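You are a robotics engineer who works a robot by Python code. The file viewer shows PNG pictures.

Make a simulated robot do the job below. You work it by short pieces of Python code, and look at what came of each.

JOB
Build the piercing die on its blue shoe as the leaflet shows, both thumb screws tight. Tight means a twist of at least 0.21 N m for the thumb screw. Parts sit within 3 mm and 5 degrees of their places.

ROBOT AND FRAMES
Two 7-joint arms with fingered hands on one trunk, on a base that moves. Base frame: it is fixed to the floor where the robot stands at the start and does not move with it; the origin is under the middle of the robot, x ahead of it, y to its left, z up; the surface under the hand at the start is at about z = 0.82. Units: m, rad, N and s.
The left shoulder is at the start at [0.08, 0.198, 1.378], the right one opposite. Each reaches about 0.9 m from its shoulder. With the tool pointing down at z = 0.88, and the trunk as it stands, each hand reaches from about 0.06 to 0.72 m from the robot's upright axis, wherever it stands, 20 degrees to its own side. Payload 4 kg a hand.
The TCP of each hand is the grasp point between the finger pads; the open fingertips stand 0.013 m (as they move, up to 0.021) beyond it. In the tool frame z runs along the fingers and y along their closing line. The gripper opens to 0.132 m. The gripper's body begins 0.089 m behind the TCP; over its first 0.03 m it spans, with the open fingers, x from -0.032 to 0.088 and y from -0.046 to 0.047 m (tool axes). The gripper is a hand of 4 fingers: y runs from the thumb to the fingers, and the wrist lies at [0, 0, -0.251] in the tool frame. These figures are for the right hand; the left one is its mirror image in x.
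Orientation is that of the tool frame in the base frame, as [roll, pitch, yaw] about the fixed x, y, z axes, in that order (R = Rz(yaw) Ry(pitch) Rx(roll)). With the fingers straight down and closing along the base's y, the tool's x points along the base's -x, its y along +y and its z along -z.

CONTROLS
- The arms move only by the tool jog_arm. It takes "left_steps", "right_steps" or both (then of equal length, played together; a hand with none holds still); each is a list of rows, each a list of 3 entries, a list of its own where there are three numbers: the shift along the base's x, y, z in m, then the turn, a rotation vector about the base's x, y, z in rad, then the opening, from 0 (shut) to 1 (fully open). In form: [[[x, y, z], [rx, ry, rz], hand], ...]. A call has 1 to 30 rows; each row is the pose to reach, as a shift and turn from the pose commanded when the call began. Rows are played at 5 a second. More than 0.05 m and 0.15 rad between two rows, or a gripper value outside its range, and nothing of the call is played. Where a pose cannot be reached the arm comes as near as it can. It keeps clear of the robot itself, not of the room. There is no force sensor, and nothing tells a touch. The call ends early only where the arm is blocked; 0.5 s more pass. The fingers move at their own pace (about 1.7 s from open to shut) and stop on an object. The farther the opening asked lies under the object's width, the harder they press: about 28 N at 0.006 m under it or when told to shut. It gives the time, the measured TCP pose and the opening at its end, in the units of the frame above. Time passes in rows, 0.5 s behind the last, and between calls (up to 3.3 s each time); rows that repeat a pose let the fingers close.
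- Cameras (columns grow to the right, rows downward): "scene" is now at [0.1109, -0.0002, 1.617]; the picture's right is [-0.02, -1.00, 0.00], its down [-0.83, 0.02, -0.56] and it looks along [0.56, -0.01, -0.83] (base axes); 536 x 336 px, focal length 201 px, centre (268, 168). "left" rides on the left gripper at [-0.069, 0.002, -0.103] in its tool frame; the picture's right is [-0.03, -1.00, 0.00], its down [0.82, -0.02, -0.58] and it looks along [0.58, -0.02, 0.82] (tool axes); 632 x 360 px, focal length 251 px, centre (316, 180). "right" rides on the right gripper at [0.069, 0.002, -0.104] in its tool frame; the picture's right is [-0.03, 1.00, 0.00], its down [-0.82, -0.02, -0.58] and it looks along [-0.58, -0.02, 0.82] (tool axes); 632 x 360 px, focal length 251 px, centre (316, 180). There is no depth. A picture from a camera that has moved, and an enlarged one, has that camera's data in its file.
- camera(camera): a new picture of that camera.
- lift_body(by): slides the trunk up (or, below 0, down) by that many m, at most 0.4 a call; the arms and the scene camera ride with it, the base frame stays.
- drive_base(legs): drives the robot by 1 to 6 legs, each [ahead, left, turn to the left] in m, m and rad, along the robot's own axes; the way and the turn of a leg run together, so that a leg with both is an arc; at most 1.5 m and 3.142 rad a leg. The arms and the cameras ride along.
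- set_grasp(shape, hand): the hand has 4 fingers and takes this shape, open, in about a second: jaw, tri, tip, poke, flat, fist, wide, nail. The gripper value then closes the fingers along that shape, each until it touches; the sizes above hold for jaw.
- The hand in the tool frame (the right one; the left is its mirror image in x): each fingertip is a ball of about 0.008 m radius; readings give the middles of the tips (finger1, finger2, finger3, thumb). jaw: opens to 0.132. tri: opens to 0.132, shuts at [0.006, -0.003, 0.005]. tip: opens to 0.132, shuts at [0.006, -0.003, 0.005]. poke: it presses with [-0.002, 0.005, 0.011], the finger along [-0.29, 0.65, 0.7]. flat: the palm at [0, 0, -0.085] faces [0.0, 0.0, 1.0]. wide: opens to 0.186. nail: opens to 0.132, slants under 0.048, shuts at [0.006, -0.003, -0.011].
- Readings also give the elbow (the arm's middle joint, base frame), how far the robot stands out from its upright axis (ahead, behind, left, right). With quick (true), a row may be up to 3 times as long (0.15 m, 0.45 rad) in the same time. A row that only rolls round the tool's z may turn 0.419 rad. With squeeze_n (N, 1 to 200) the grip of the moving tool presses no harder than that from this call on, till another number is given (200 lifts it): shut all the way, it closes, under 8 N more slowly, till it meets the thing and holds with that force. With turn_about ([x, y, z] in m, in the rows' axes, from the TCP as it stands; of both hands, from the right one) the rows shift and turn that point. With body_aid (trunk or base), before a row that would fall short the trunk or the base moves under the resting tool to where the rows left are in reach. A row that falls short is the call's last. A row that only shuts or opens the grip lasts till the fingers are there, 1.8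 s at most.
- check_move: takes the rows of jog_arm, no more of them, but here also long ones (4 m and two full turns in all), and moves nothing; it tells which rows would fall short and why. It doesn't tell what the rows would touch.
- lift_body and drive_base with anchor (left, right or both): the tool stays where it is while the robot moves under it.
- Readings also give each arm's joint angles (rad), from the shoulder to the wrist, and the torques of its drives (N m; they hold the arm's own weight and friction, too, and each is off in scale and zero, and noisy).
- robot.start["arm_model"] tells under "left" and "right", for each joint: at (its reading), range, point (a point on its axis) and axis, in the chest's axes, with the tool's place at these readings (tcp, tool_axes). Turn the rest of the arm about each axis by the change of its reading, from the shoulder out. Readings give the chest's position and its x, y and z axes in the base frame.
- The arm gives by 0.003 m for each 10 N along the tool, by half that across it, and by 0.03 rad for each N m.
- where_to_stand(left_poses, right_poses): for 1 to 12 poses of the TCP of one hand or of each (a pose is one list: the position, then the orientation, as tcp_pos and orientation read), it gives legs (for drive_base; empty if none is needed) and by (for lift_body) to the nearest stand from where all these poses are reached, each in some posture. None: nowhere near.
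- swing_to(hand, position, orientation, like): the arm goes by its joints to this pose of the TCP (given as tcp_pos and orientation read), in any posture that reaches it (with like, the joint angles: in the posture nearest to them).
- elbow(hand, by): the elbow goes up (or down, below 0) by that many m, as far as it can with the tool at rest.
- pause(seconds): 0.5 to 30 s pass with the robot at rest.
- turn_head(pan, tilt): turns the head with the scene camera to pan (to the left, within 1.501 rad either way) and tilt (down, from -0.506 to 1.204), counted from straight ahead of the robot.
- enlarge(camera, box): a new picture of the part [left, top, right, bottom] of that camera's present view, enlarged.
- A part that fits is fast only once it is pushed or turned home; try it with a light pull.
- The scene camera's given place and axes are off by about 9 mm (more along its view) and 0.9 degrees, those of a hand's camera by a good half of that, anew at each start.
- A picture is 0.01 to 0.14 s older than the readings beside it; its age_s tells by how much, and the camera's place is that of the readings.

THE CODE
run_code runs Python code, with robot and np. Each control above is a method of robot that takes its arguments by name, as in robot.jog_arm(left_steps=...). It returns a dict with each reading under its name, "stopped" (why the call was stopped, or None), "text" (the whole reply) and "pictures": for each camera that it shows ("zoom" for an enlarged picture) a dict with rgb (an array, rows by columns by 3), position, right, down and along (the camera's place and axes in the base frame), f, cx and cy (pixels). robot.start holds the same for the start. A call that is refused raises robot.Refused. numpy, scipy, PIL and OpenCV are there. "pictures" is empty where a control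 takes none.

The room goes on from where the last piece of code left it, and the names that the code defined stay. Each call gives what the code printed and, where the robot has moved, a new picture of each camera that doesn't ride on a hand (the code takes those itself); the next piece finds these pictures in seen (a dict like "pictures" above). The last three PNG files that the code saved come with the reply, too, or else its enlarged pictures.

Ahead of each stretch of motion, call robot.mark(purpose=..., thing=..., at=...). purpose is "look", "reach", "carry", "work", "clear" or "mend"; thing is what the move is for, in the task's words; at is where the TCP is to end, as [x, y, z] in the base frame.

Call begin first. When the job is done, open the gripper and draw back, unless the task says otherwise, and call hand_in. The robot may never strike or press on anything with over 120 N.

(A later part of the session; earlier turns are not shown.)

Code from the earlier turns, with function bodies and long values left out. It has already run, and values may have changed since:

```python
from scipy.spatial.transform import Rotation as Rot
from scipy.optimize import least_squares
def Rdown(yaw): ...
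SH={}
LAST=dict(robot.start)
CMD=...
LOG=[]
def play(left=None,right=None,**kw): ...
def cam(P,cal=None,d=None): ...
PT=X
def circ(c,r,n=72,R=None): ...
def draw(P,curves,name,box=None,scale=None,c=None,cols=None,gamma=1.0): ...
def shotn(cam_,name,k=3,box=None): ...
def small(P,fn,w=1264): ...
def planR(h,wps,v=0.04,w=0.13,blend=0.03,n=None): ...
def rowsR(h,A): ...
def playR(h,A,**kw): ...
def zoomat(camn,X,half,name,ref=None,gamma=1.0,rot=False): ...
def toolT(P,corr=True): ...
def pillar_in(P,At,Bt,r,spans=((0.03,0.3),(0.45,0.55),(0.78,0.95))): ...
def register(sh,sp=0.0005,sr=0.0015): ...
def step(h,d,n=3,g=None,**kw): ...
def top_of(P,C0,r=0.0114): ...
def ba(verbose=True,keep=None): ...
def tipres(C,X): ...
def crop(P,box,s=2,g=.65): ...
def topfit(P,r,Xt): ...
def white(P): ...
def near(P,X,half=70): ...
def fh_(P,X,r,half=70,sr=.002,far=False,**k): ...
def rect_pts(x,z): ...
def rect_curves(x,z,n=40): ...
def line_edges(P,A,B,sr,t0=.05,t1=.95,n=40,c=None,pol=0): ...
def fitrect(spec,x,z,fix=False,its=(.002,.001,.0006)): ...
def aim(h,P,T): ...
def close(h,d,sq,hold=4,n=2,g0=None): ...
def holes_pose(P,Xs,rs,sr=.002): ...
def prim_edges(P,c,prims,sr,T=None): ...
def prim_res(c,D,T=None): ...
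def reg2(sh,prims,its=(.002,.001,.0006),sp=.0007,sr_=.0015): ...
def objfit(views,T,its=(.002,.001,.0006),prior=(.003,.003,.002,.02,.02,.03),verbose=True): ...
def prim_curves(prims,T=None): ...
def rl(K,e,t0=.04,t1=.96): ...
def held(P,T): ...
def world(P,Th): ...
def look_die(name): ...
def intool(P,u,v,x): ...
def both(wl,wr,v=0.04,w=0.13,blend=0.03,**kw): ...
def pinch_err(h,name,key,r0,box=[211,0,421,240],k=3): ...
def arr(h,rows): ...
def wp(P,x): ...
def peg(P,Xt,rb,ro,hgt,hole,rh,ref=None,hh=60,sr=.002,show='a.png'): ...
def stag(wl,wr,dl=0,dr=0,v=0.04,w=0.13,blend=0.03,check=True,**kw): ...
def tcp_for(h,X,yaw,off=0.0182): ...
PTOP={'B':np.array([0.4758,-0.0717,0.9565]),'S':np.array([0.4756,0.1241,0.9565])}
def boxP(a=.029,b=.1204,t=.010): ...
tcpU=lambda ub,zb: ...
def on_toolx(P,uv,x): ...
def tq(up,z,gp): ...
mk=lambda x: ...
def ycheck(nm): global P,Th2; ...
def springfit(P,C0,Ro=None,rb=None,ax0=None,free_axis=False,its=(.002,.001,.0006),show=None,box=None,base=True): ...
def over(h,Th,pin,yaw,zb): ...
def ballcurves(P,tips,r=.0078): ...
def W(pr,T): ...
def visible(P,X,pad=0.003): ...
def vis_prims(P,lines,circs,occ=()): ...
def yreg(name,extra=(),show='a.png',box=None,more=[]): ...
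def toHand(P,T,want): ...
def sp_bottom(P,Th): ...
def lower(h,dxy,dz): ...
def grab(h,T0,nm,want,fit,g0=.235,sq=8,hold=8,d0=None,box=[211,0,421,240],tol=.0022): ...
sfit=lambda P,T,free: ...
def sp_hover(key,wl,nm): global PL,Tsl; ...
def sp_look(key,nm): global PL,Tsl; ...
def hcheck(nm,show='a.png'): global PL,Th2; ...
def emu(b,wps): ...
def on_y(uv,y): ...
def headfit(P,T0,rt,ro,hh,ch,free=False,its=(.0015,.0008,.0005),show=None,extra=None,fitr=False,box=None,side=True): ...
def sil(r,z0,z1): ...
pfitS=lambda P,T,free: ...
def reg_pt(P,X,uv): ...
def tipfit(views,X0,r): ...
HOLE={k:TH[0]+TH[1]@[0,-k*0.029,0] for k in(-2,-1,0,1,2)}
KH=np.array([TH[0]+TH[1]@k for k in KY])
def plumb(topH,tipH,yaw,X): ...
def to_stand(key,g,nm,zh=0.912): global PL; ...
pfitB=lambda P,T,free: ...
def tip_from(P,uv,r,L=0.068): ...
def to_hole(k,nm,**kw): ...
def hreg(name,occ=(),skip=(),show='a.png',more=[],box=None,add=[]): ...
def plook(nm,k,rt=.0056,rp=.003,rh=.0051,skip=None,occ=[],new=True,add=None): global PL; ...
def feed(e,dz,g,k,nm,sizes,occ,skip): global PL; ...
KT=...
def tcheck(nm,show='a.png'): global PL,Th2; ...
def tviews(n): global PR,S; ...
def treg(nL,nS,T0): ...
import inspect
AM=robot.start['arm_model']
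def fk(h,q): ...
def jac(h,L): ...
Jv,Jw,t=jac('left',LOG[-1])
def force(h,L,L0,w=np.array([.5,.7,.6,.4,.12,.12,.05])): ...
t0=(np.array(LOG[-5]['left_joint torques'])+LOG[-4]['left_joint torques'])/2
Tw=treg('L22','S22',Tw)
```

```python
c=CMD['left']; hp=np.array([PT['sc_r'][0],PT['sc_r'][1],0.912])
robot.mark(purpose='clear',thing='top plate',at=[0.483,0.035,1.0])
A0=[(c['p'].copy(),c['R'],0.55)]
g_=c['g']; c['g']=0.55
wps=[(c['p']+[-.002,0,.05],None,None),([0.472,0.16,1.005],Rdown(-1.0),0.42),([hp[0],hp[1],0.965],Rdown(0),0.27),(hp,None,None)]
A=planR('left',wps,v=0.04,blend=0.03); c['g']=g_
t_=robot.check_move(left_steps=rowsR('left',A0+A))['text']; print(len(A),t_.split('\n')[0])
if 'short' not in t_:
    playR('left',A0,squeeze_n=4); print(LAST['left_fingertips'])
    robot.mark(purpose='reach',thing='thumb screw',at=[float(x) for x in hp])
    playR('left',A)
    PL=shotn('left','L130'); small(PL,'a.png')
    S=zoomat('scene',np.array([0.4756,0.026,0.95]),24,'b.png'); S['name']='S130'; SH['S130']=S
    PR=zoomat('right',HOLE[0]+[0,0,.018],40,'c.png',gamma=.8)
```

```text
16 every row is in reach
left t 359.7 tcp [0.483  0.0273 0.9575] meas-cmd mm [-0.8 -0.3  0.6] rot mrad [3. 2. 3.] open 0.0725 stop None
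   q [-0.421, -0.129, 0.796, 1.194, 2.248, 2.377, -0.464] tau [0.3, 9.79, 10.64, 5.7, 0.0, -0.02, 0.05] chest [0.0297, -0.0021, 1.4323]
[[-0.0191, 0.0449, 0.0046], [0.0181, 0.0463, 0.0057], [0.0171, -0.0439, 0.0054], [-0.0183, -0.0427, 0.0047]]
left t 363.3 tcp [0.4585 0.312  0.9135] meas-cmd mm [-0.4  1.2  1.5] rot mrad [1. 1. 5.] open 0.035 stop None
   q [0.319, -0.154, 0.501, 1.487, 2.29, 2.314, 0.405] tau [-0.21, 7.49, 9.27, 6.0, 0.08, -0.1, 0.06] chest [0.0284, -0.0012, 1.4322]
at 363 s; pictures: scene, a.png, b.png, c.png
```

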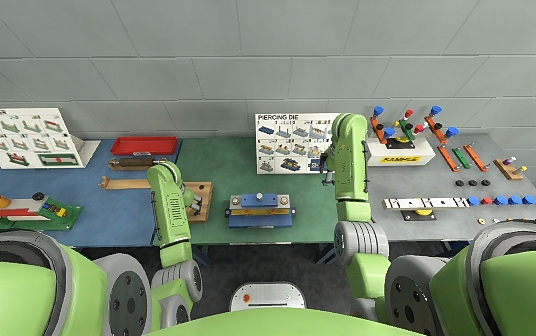

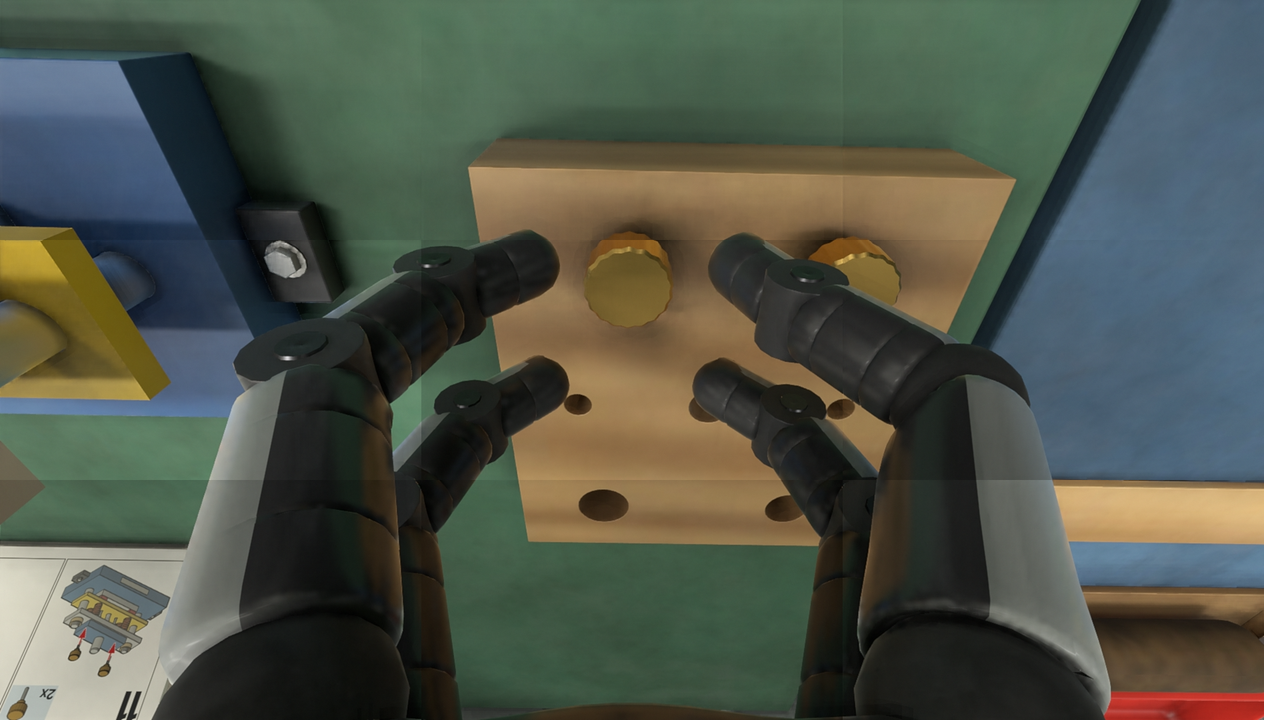

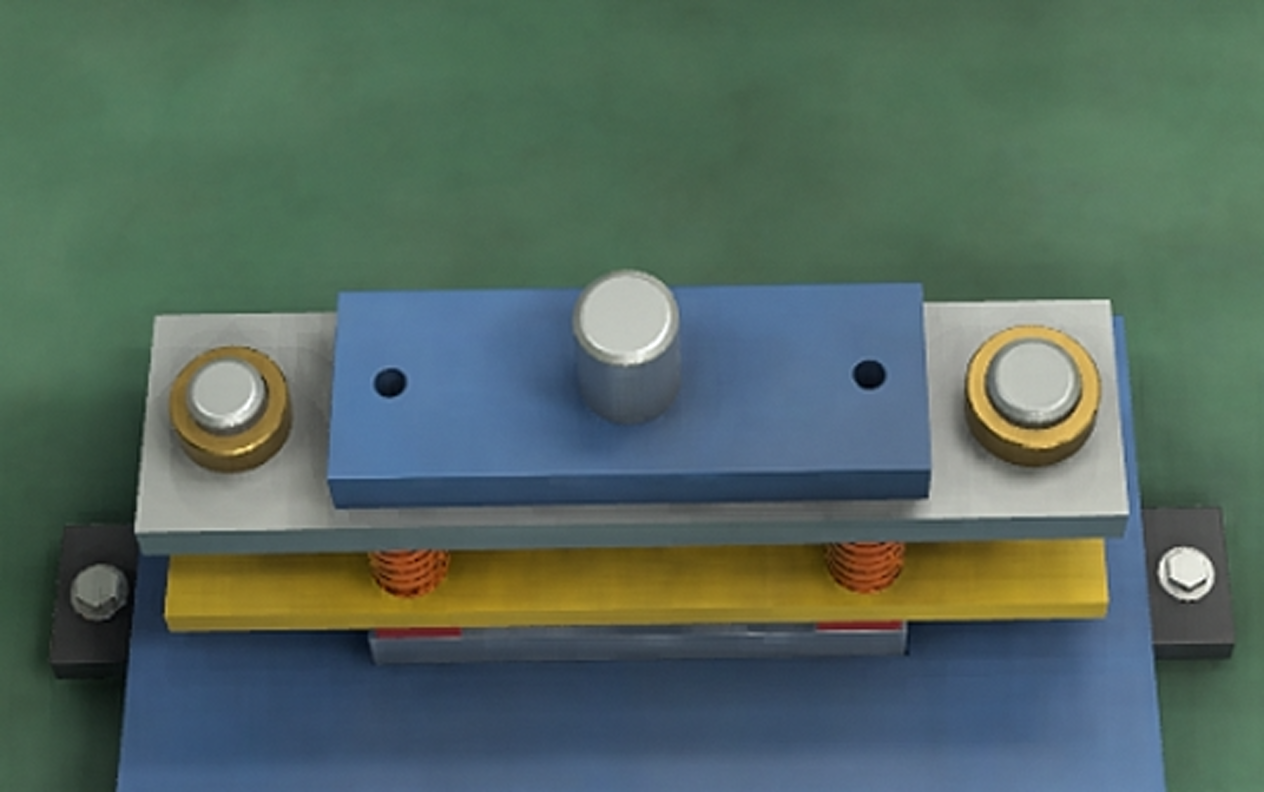

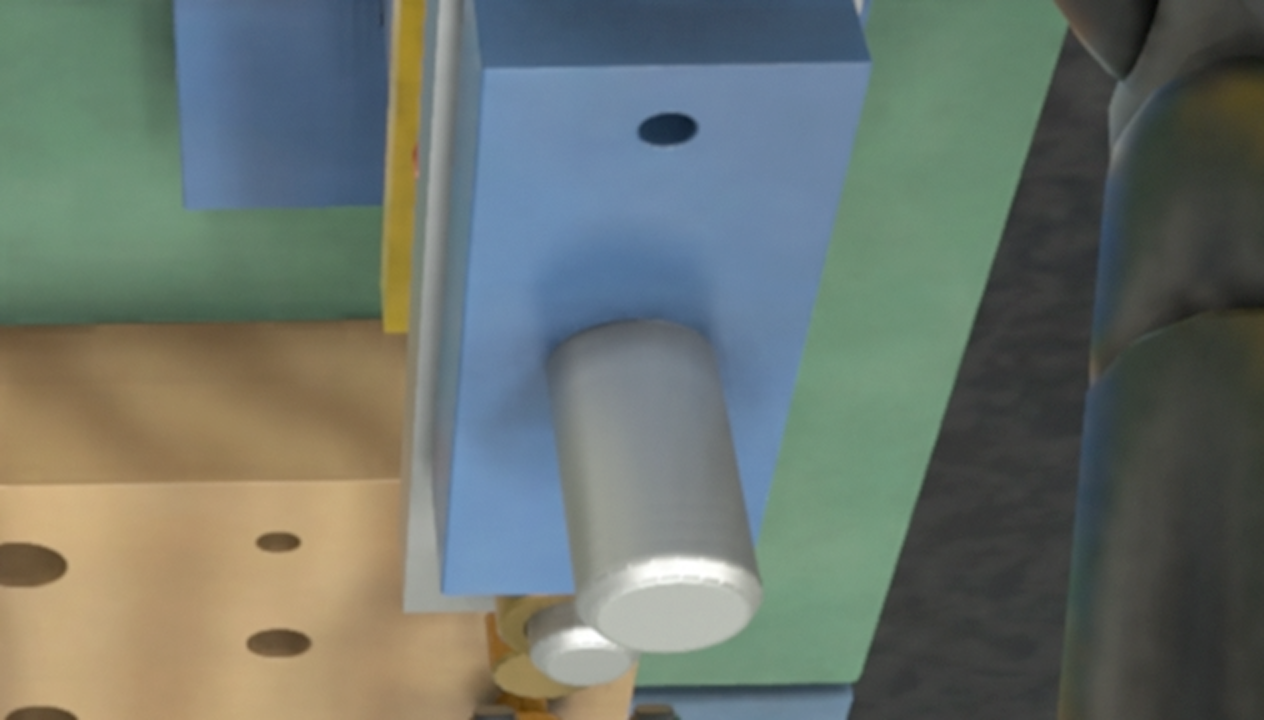

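```python
reg2('S130',[rl(KH,0,.03,.15),rl(KH,0,.85,.97),rl(KH,1,.05,.95),rl(KH,2,.03,.97),rl(KH,3,.05,.95),('c',PTOP['B'],.0094)],(.003,.0015,.001),sp=.002,sr_=.002)
pS=[('l',KT[i],KT[(i+1)%4],.05,.95) for i in range(4)]+[('c',[0,-.058,0],.0038),('c',[0,.058,0],.0038)]
TT=objfit([(SH['S130'],pS)],(np.array([.4765,.0259,.9568]),np.eye(3)),its=(.002,.001,.0007),prior=(.003,.003,.0001,.001,.001,.02))
PH={k:TT[0]+TT[1]@[0,k*.029,0] for k in(-2,2)}
for k in(-2,2): print(k,PH[k],np.round((PH[k]-HOLE[k])*1e3,1))
draw(SH['S130'],prim_curves(pS,TT)+prim_curves([rl(KH,i) for i in range(4)]),'b.png')
SS=(.0129,.01375,.014,.001)
T=headfit(PL,(np.r_[PT['sc_r'][:2],.8835],np.eye(3)),*SS,show='a.png',box=[760,260,1160,600],its=(.003,.0015,.0008))
print(LAST['left_fingertips'])
Z=zoomat('left',T[0]-[0,0,.005],24,'c.png')
```

```text
reg2 S130 [-0.9 -1.1 -3.  -0.8  1.  -1.1] 0 [(30, -0.1), (30, 0.1), (22, 0.3), (10, -0.5), (30, -0.0), (32, 0.0)]
obj [0.4767 0.0261 0.9569] rot mrad [-0.  -0.1  2.7] [(25, -0.0), (7, -1.6), (27, -0.2), (18, -1.1), (38, -0.1), (35, -0.0)]
-2 [ 0.4768 -0.0319  0.9569] [ 0.8  0.1 18.2]
2 [0.4765 0.0841 0.9569] [ 0.7  0.1 18.1]
L130 top [0.4616 0.3115 0.8818] rt 12.90 ro 13.75 axis [-0.  0.  1.] in hand [ 2.7  1.4 32.4] [(35, -0.3, 1.2), (37, -0.5, 0.8), (37, 0.3, 1.0), (29, 0.5, 0.8)]
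[[-0.0179, 0.0258, 0.0047], [0.0179, 0.0243, 0.0051], [0.018, -0.0251, 0.0048], [-0.0185, -0.0264, 0.0045]]
at 363 s; pictures: b.png, a.png, c.png
```

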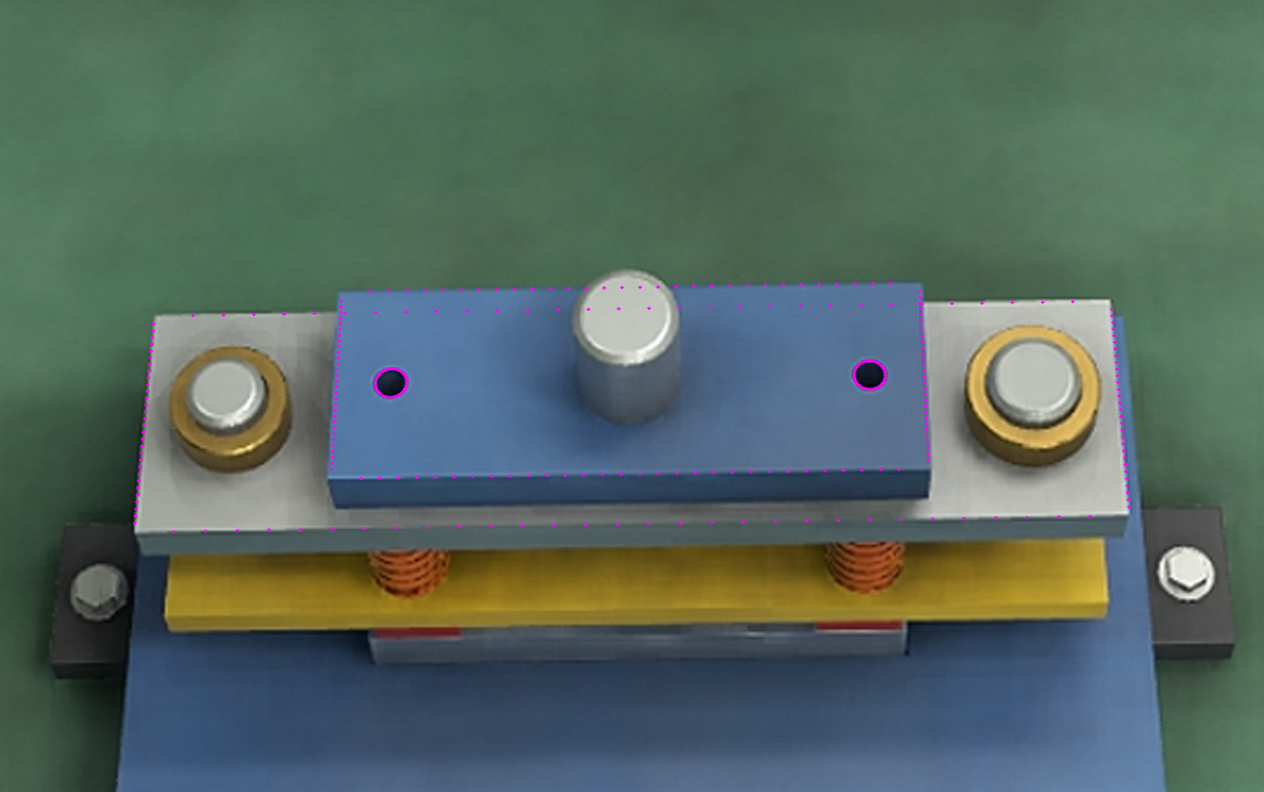

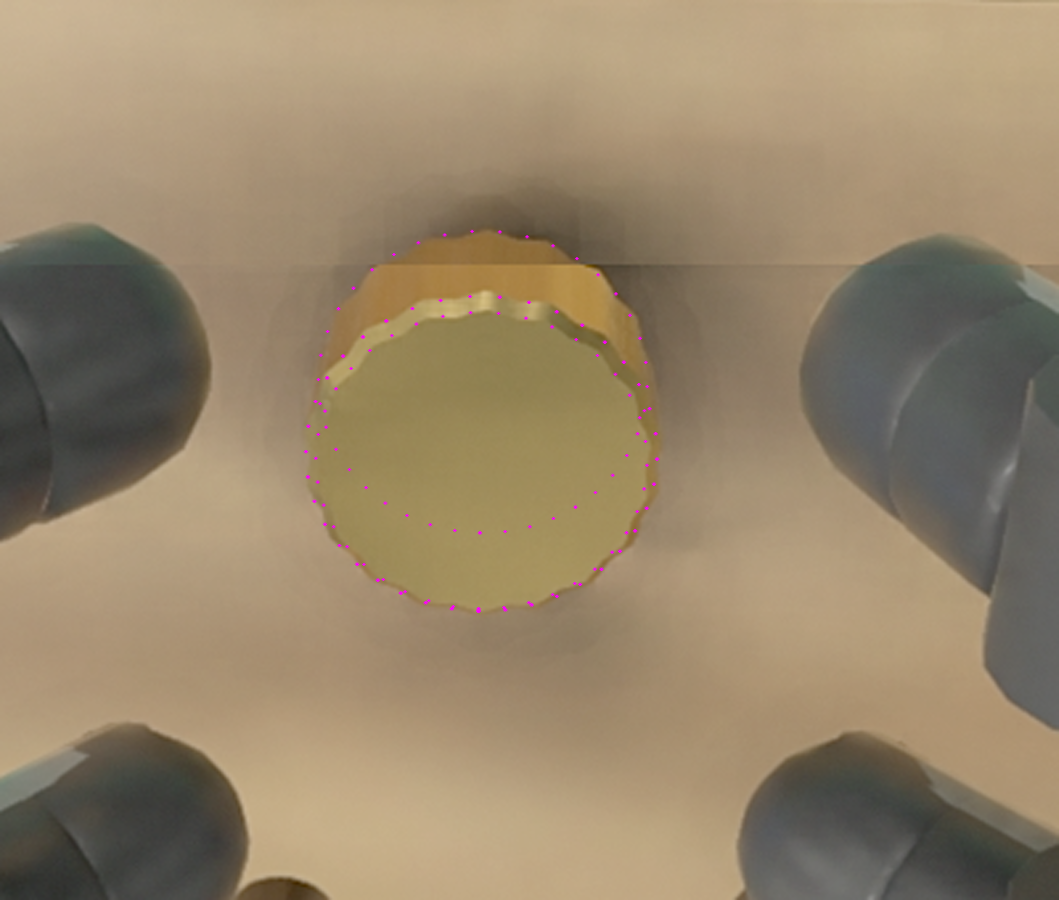

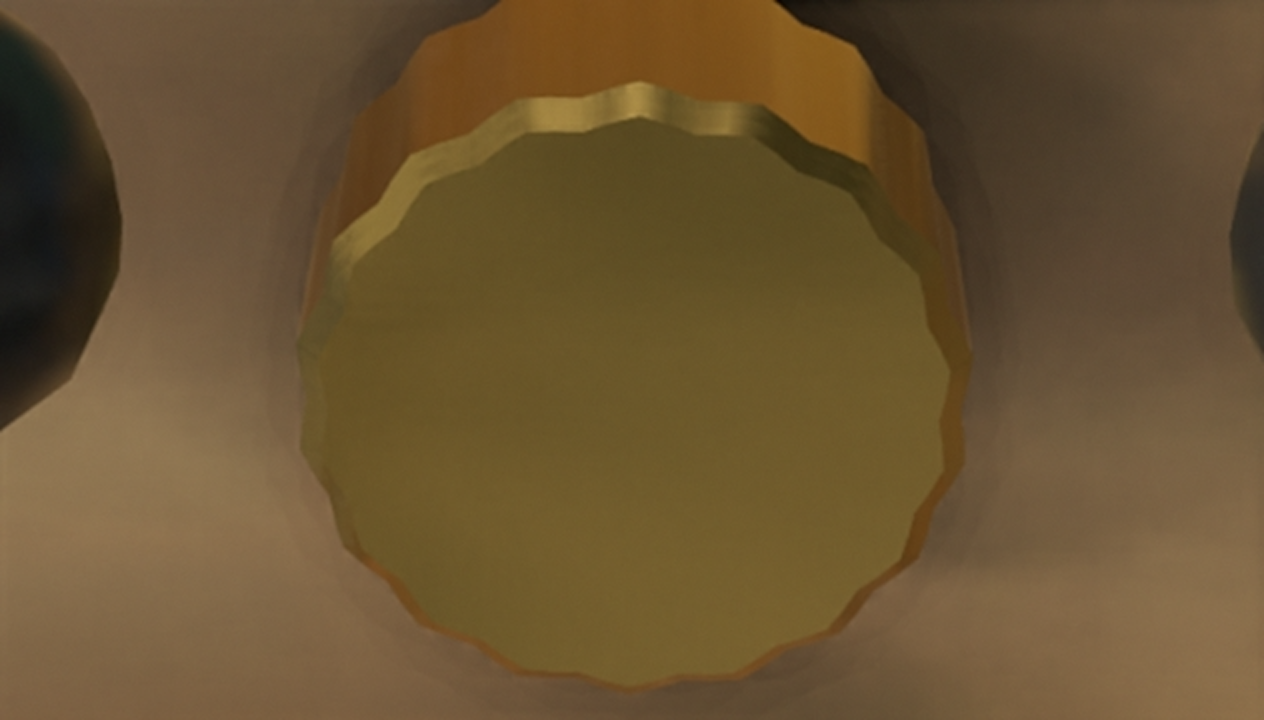

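```python
T=headfit(PL,(np.r_[.4606,.3115,.883],np.eye(3)),*SS,fitr=True,show=None,its=(.0015,.0008))
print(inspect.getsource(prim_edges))
print({k:v for k,v in PT.items() if 'sc' in k or 'st' in k.lower()})
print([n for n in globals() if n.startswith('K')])
```

```text
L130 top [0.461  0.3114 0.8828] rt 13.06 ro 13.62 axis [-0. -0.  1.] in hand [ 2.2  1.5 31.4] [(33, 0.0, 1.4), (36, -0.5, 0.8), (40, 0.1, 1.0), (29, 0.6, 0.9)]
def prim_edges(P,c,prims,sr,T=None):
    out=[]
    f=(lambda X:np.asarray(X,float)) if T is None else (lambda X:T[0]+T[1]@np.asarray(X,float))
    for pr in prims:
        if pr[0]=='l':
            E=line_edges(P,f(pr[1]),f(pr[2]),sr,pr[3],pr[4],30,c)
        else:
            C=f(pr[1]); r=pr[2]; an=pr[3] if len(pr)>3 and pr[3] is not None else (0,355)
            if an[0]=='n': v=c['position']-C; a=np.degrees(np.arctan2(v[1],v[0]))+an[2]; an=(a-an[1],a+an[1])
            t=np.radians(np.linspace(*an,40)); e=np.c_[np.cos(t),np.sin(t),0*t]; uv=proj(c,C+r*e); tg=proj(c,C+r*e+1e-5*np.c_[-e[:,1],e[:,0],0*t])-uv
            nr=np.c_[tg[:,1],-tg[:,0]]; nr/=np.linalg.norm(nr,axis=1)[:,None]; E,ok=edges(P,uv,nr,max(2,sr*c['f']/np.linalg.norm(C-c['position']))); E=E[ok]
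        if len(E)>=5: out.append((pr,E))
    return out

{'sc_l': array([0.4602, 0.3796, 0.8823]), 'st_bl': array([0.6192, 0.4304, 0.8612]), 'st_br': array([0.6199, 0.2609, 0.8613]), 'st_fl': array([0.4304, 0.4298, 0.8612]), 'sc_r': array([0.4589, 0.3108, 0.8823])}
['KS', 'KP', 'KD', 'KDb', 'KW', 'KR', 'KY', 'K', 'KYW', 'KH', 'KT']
at 363 s; pictures: none, as the robot has not moved
```

```python
SS=(.0130,.0137,.014,.001); WANT=(0,0,-.0015)
d=toHand(PL,T,WANT); print(d)
robot.mark(purpose='reach',thing='thumb screw',at=[float(x) for x in CMD['left']['p']+d])
step('left',d*[.8,.8,.97],4,g=0.22)
PL=shotn('left','L131',3,[211,0,421,240]); T=headfit(PL,T,*SS,show='a.png',its=(.002,.001,.0008)); print(LAST['left_fingertips'], np.round(toHand(PL,T,WANT)*1e3,1))
S=zoomat('scene',T[0],14,'b.png')
```

```text
[ 0.0022 -0.0014 -0.0329]
left t 364.5 tcp [0.4597 0.309  0.8821] meas-cmd mm [-1.  -0.7  2. ] rot mrad [ 2. -2.  6.] open 0.0284 stop None
   q [0.311, -0.12, 0.414, 1.454, 2.382, 2.169, 0.504] tau [0.33, 7.53, 8.99, 6.14, 0.08, -0.08, 0.04] chest [0.0284, -0.0011, 1.4322]
L131 top [0.4599 0.311  0.8813] rt 13.00 ro 13.70 axis [-0. -0.  1.] in hand [ 1.  -1.5  0.2] [(34, 0.1, 1.1), (34, -0.8, 1.0), (36, -0.1, 0.9), (37, 0.5, 0.9)]
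[[-0.0179, 0.0225, 0.0051], [0.0174, 0.0217, 0.0052], [0.0183, -0.0217, 0.0044], [-0.0185, -0.0219, 0.0059]] [ 1.   1.5 -1.7]
at 365 s; pictures: scene, a.png, b.png
```

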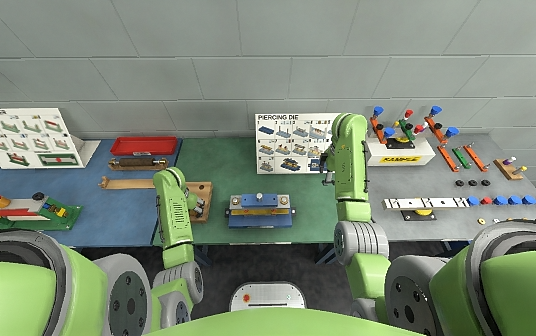

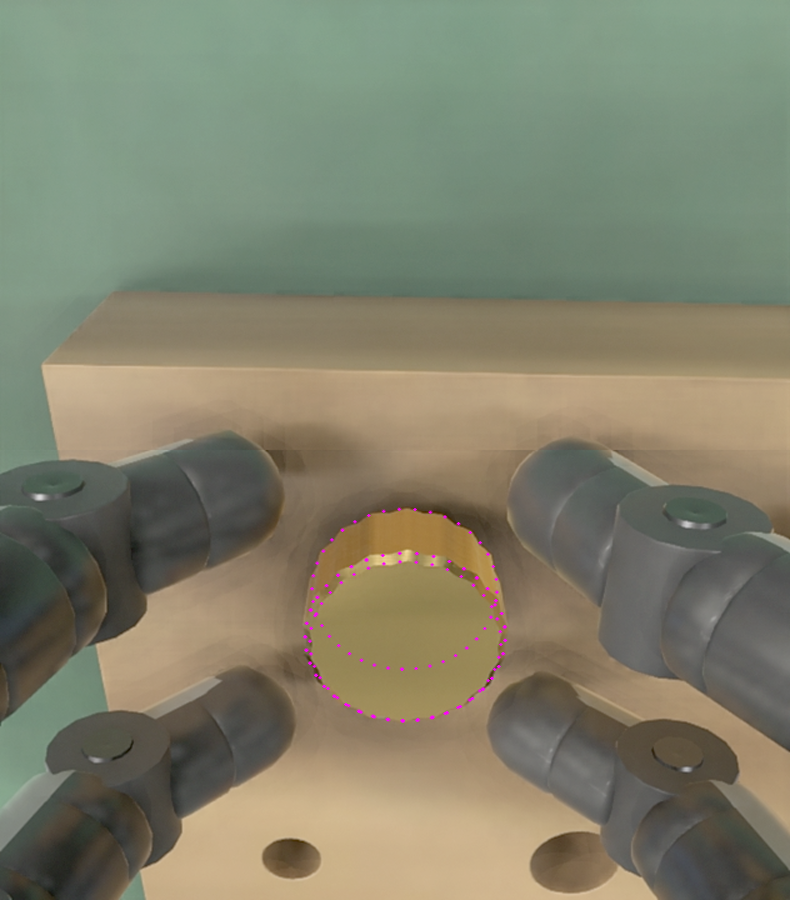

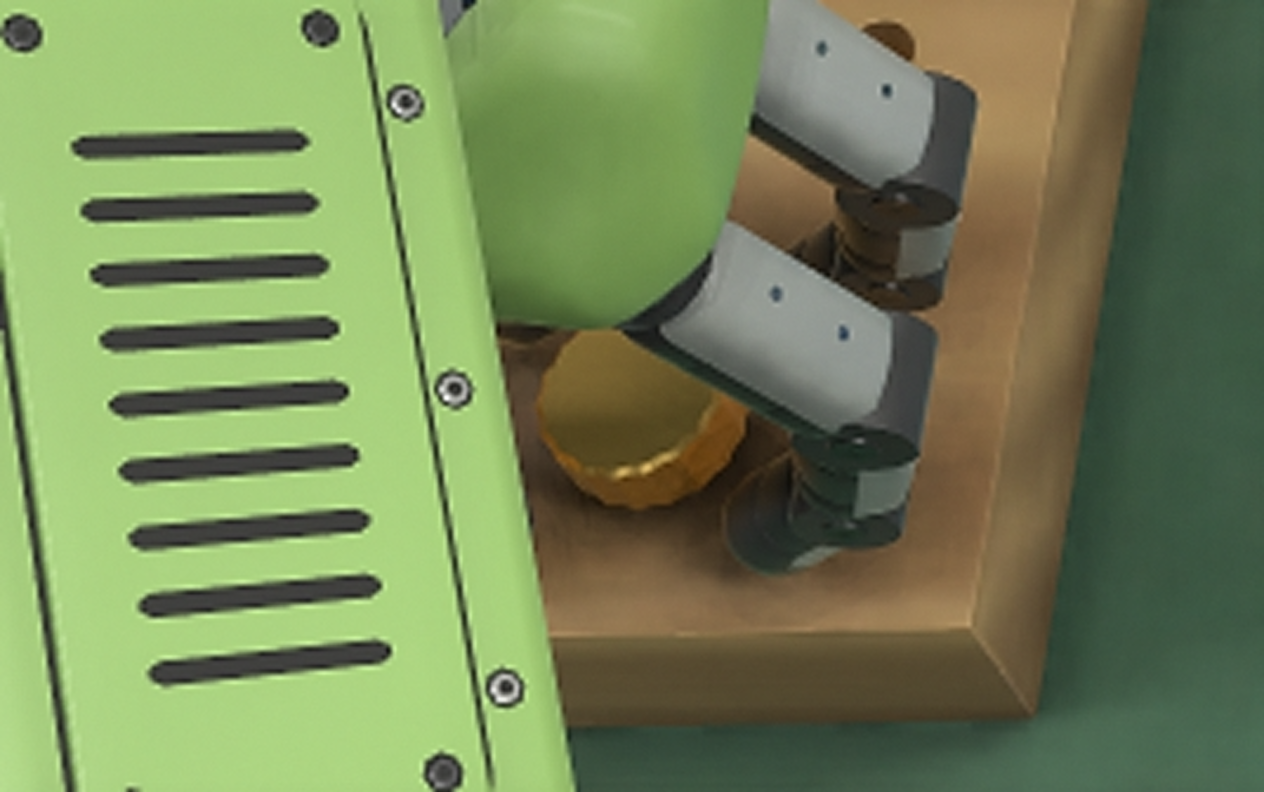

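```python
close('left',[.0004,.0009,-.0008],12,hold=6,n=1,g0=.16)
PL=shotn('left','L132',3,[211,0,421,240]); draw(PL,ballcurves(PL,LAST['left_fingertips'])+[circ(T[0],.013,40)],'a.png',box=[100,250,560,680],gamma=.7)
S=zoomat('scene',T[0],14,'b.png')
```

```text
left t 367.2 tcp [0.4615 0.3101 0.8798] meas-cmd mm [ 0.4 -0.5  0.5] rot mrad [ 2. -2.  6.] open 0.0011 stop None
   q [0.316, -0.119, 0.408, 1.452, 2.388, 2.161, 0.506] tau [0.25, 8.13, 9.26, 6.09, -0.01, -0.04, 0.04] chest [0.0284, -0.0011, 1.4322]
   tips [[-0.0173, 0.0048, 0.0049], [0.0185, 0.0054, 0.0043], [0.0182, -0.0082, 0.004], [-0.0186, -0.0061, 0.004]]
at 367 s; pictures: scene, a.png, b.png
```

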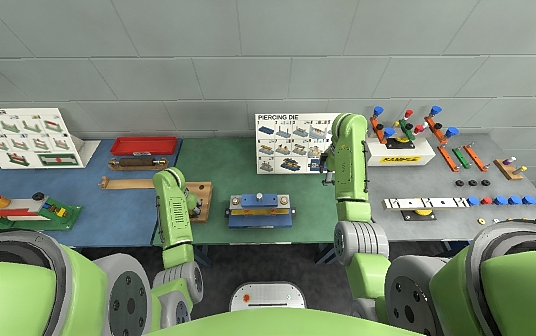

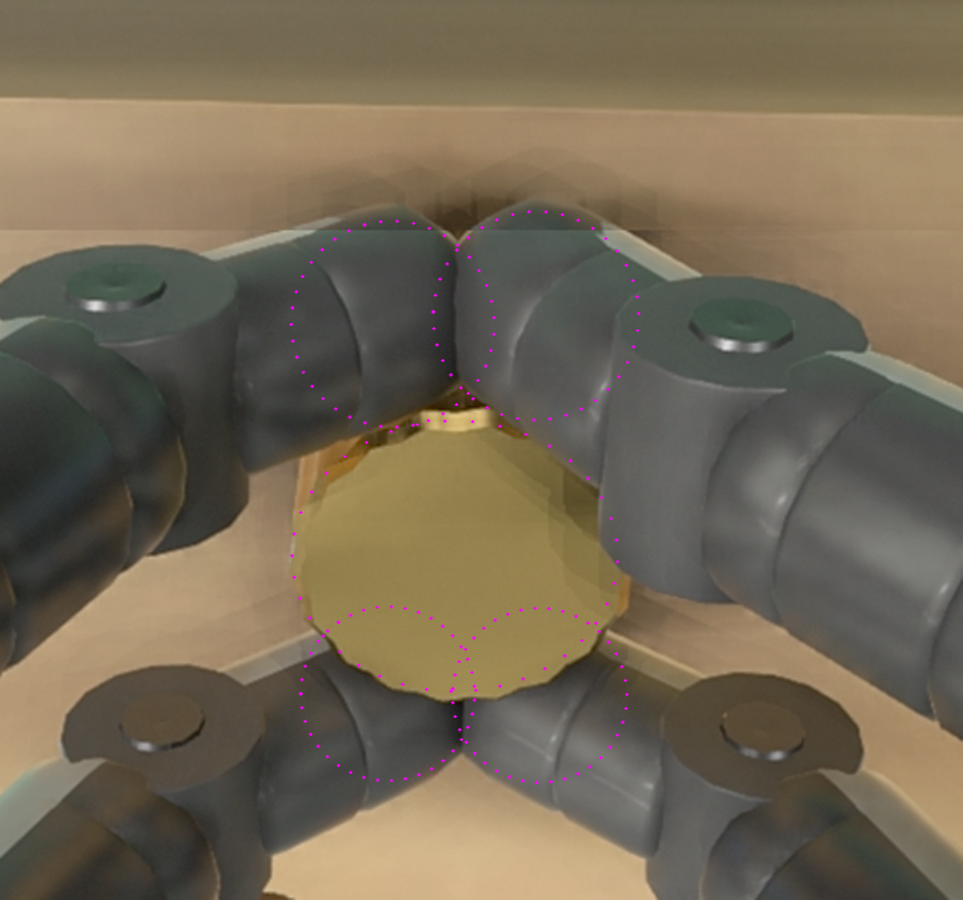

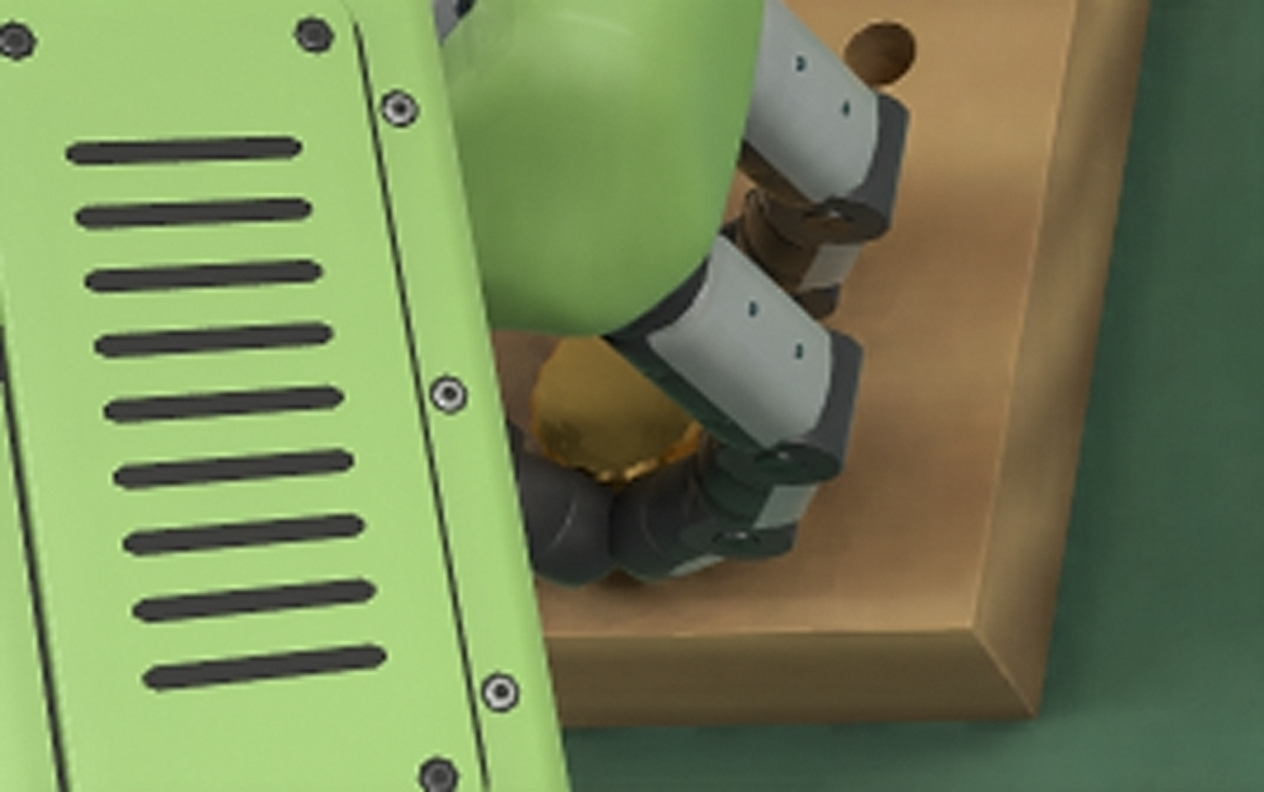

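```python
def topfit(P,Th,arcs=((-60,40),),free=False,r=.0132,show=None,box=None,its=(.0015,.0008)):
    """circle of the top face, given arcs in tool-frame degrees (0 = away from the camera)"""
    c=cam(P); t,R=toolT(P); X0=t+R@Th; e=R@[1 if P['cam']=='left' else -1,0,0]; a0=np.degrees(np.arctan2(e[1],e[0])); x=X0.copy()
    mk=lambda x:[('c',x,r,(a0+a,a0+b)) for a,b in arcs]
    for sr in its:
        pr=mk(x); D=prim_edges(P,c,pr,sr); idx=[[i for i,q in enumerate(pr) if q is p][0] for p,E in D]
        f=lambda y:np.concatenate(prim_res(c,[(mk(y)[i],E) for i,(p,E) in zip(idx,D)])+[(y-X0)/[.004,.004,.004 if free else 1e-4]*.5])
        x=least_squares(f,x,x_scale=1e-3,loss='soft_l1',f_scale=.5).x
    H=R.T@(x-t); print(P['name'],'top',np.round(x,4),'in hand',np.round(H*1e3,1))
    if show: draw(P,[circ(x,r,48)],show,box=box,gamma=.7)
    return H
H0=topfit(PL,np.array([0,0,-.002]),arcs=((-100,80),(165,195)),free=True,r=.0135)
robot.mark(purpose='carry',thing='thumb screw',at=[float(PH[-2][0]),float(PH[-2][1]),1.005])
play(left=arr('left',[([0,0,z],None) for z in(.003,.009,.016)]))
PL=shotn('left','L133',3,[211,0,421,240]); H1=topfit(PL,H0,arcs=((-100,80),(165,195)),free=True,r=.0135,show='a.png',box=[100,250,560,680]); print(LAST['left_fingertips'])
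S=zoomat('scene',T[0],14,'b.png',gamma=.7)
PR=zoomat('right',T[0],30,'c.png',gamma=.7)
```

```text
L132 top [0.4584 0.3116 0.8833] in hand [-1.3 -0.9 -4.1]
left t 368.3 tcp [0.4591 0.3115 0.8961] meas-cmd mm [-2.   0.9  0.8] rot mrad [ 2. -2.  6.] open 0.001 stop None
   q [0.314, -0.136, 0.45, 1.473, 2.344, 2.232, 0.463] tau [-0.13, 8.69, 9.12, 5.86, -0.05, 0.05, 0.04] chest [0.0283, -0.0011, 1.4322]
L133 top [0.4574 0.3104 0.9009] in hand [-1.2 -1.  -4.1]
[[-0.0176, 0.0056, 0.004], [0.0185, 0.0054, 0.0043], [0.0182, -0.0082, 0.004], [-0.0186, -0.0061, 0.004]]
at 368 s; pictures: scene, a.png, b.png, c.png
```

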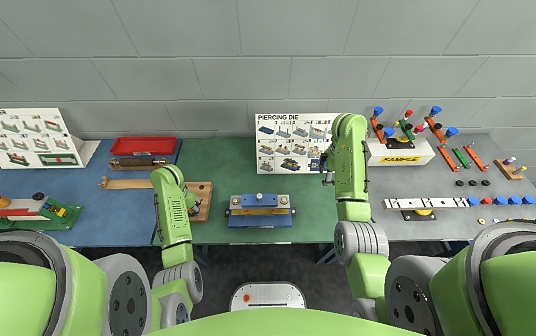

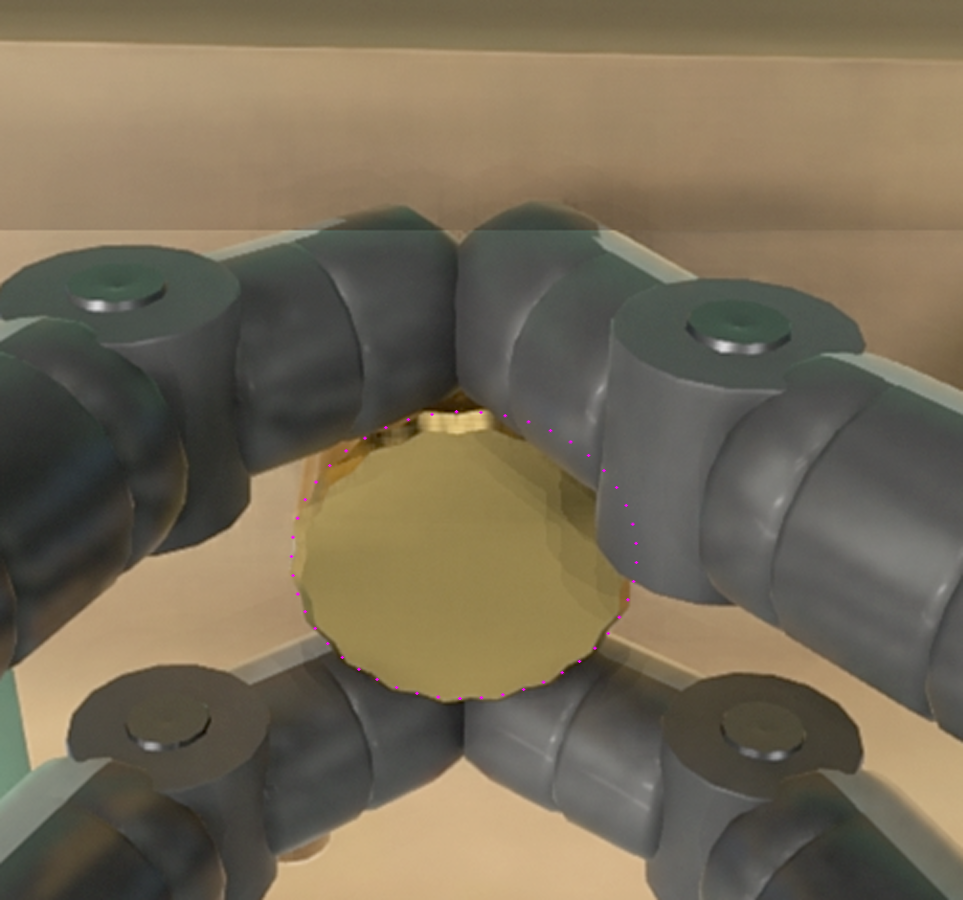

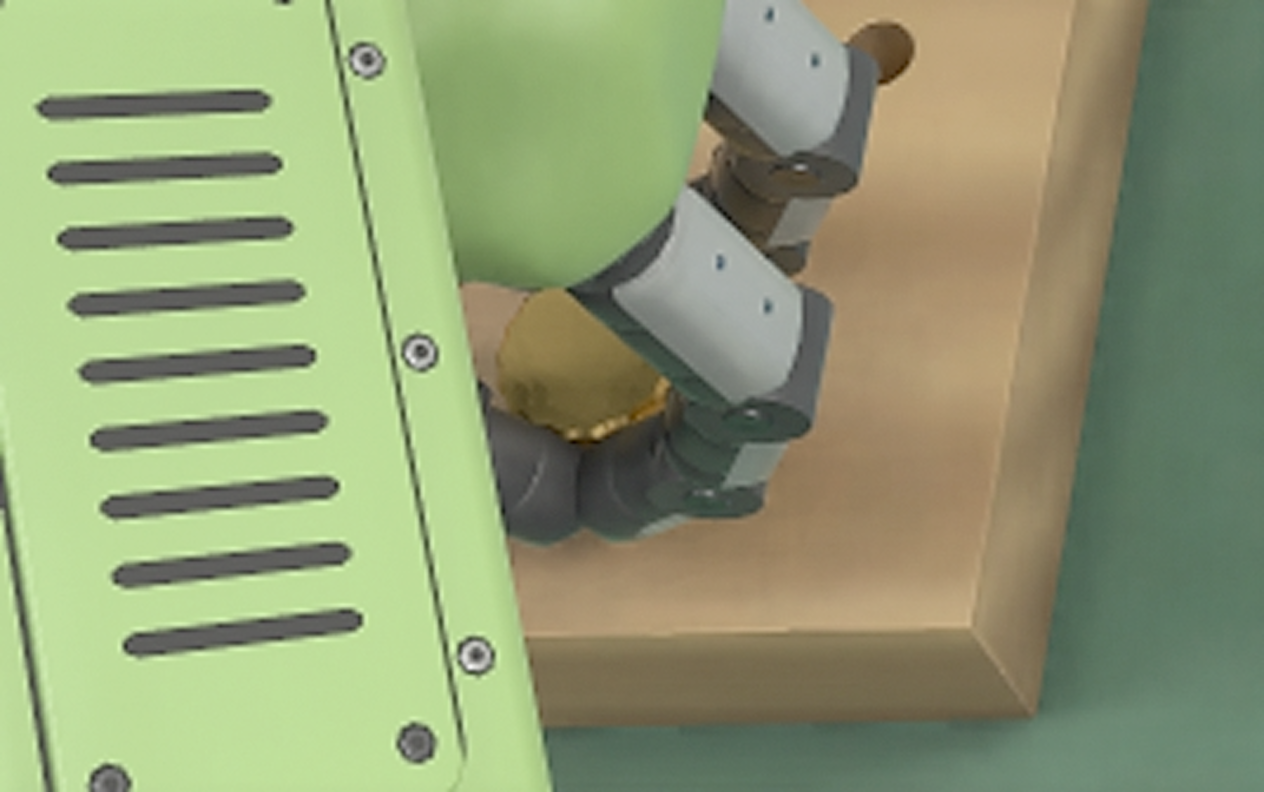

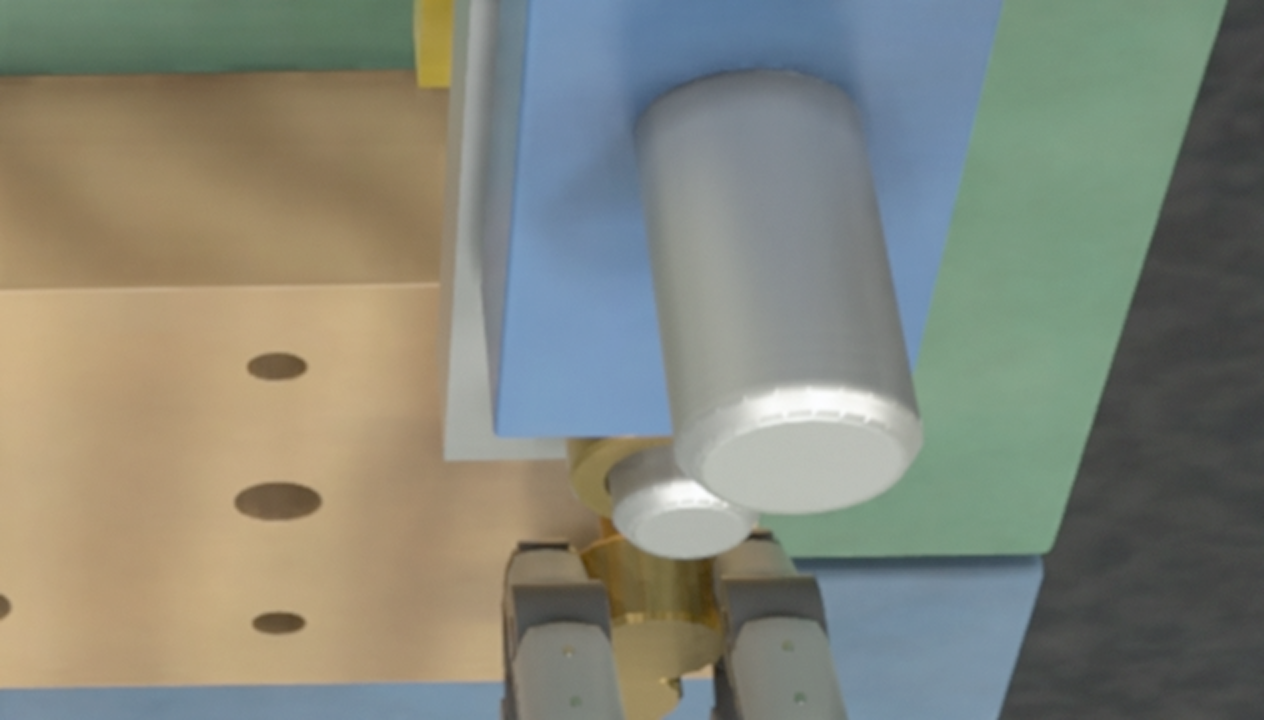

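```python
c=CMD['left']; hp=np.array([PH[-2][0],PH[-2][1],1.021])
wps=[(c['p']+[0,0,.045],None,None),([0.445,0.20,1.02],Rdown(0.55),None),([0.44,0.02,1.032],Rdown(1.35),None),([hp[0]-.006,hp[1],1.028],Rdown(np.pi/2),None),(hp,None,None)]
A=planR('left',wps,v=0.03,blend=0.02); t_=robot.check_move(left_steps=rowsR('left',A))['text']; print(len(A),t_.split('\n')[0])
if 'short' not in t_:
    playR('left',A)
    PL=shotn('left','L134'); H1=topfit(PL,H1,arcs=((-100,80),(165,195)),free=True,r=.0135); small(PL,'a.png')
    S=zoomat('scene',PH[-2]+[0,0,.025],16,'b.png',gamma=.8); S['name']='S134'; SH['S134']=S
    PR=zoomat('right',PH[-2]+[0,0,.028],40,'c.png',gamma=.8); PR['name']='R134'; SH['R134']=PR
```

```text
16 every row is in reach
left t 372.0 tcp [ 0.4763 -0.0323  1.0228] meas-cmd mm [-0.5 -0.4  1.8] rot mrad [-2.  3.  3.] open 0.0008 stop None
   q [-0.552, -0.103, 1.014, 1.054, 2.103, 2.571, 2.655] tau [0.66, 10.94, 11.47, 6.09, 0.15, -0.08, 0.05] chest [0.0294, -0.0026, 1.4329]
L134 top [ 0.4752 -0.0308  1.0215] in hand [ 3.1 -1.4  1.2]
at 372 s; pictures: scene, a.png, b.png, c.png
```

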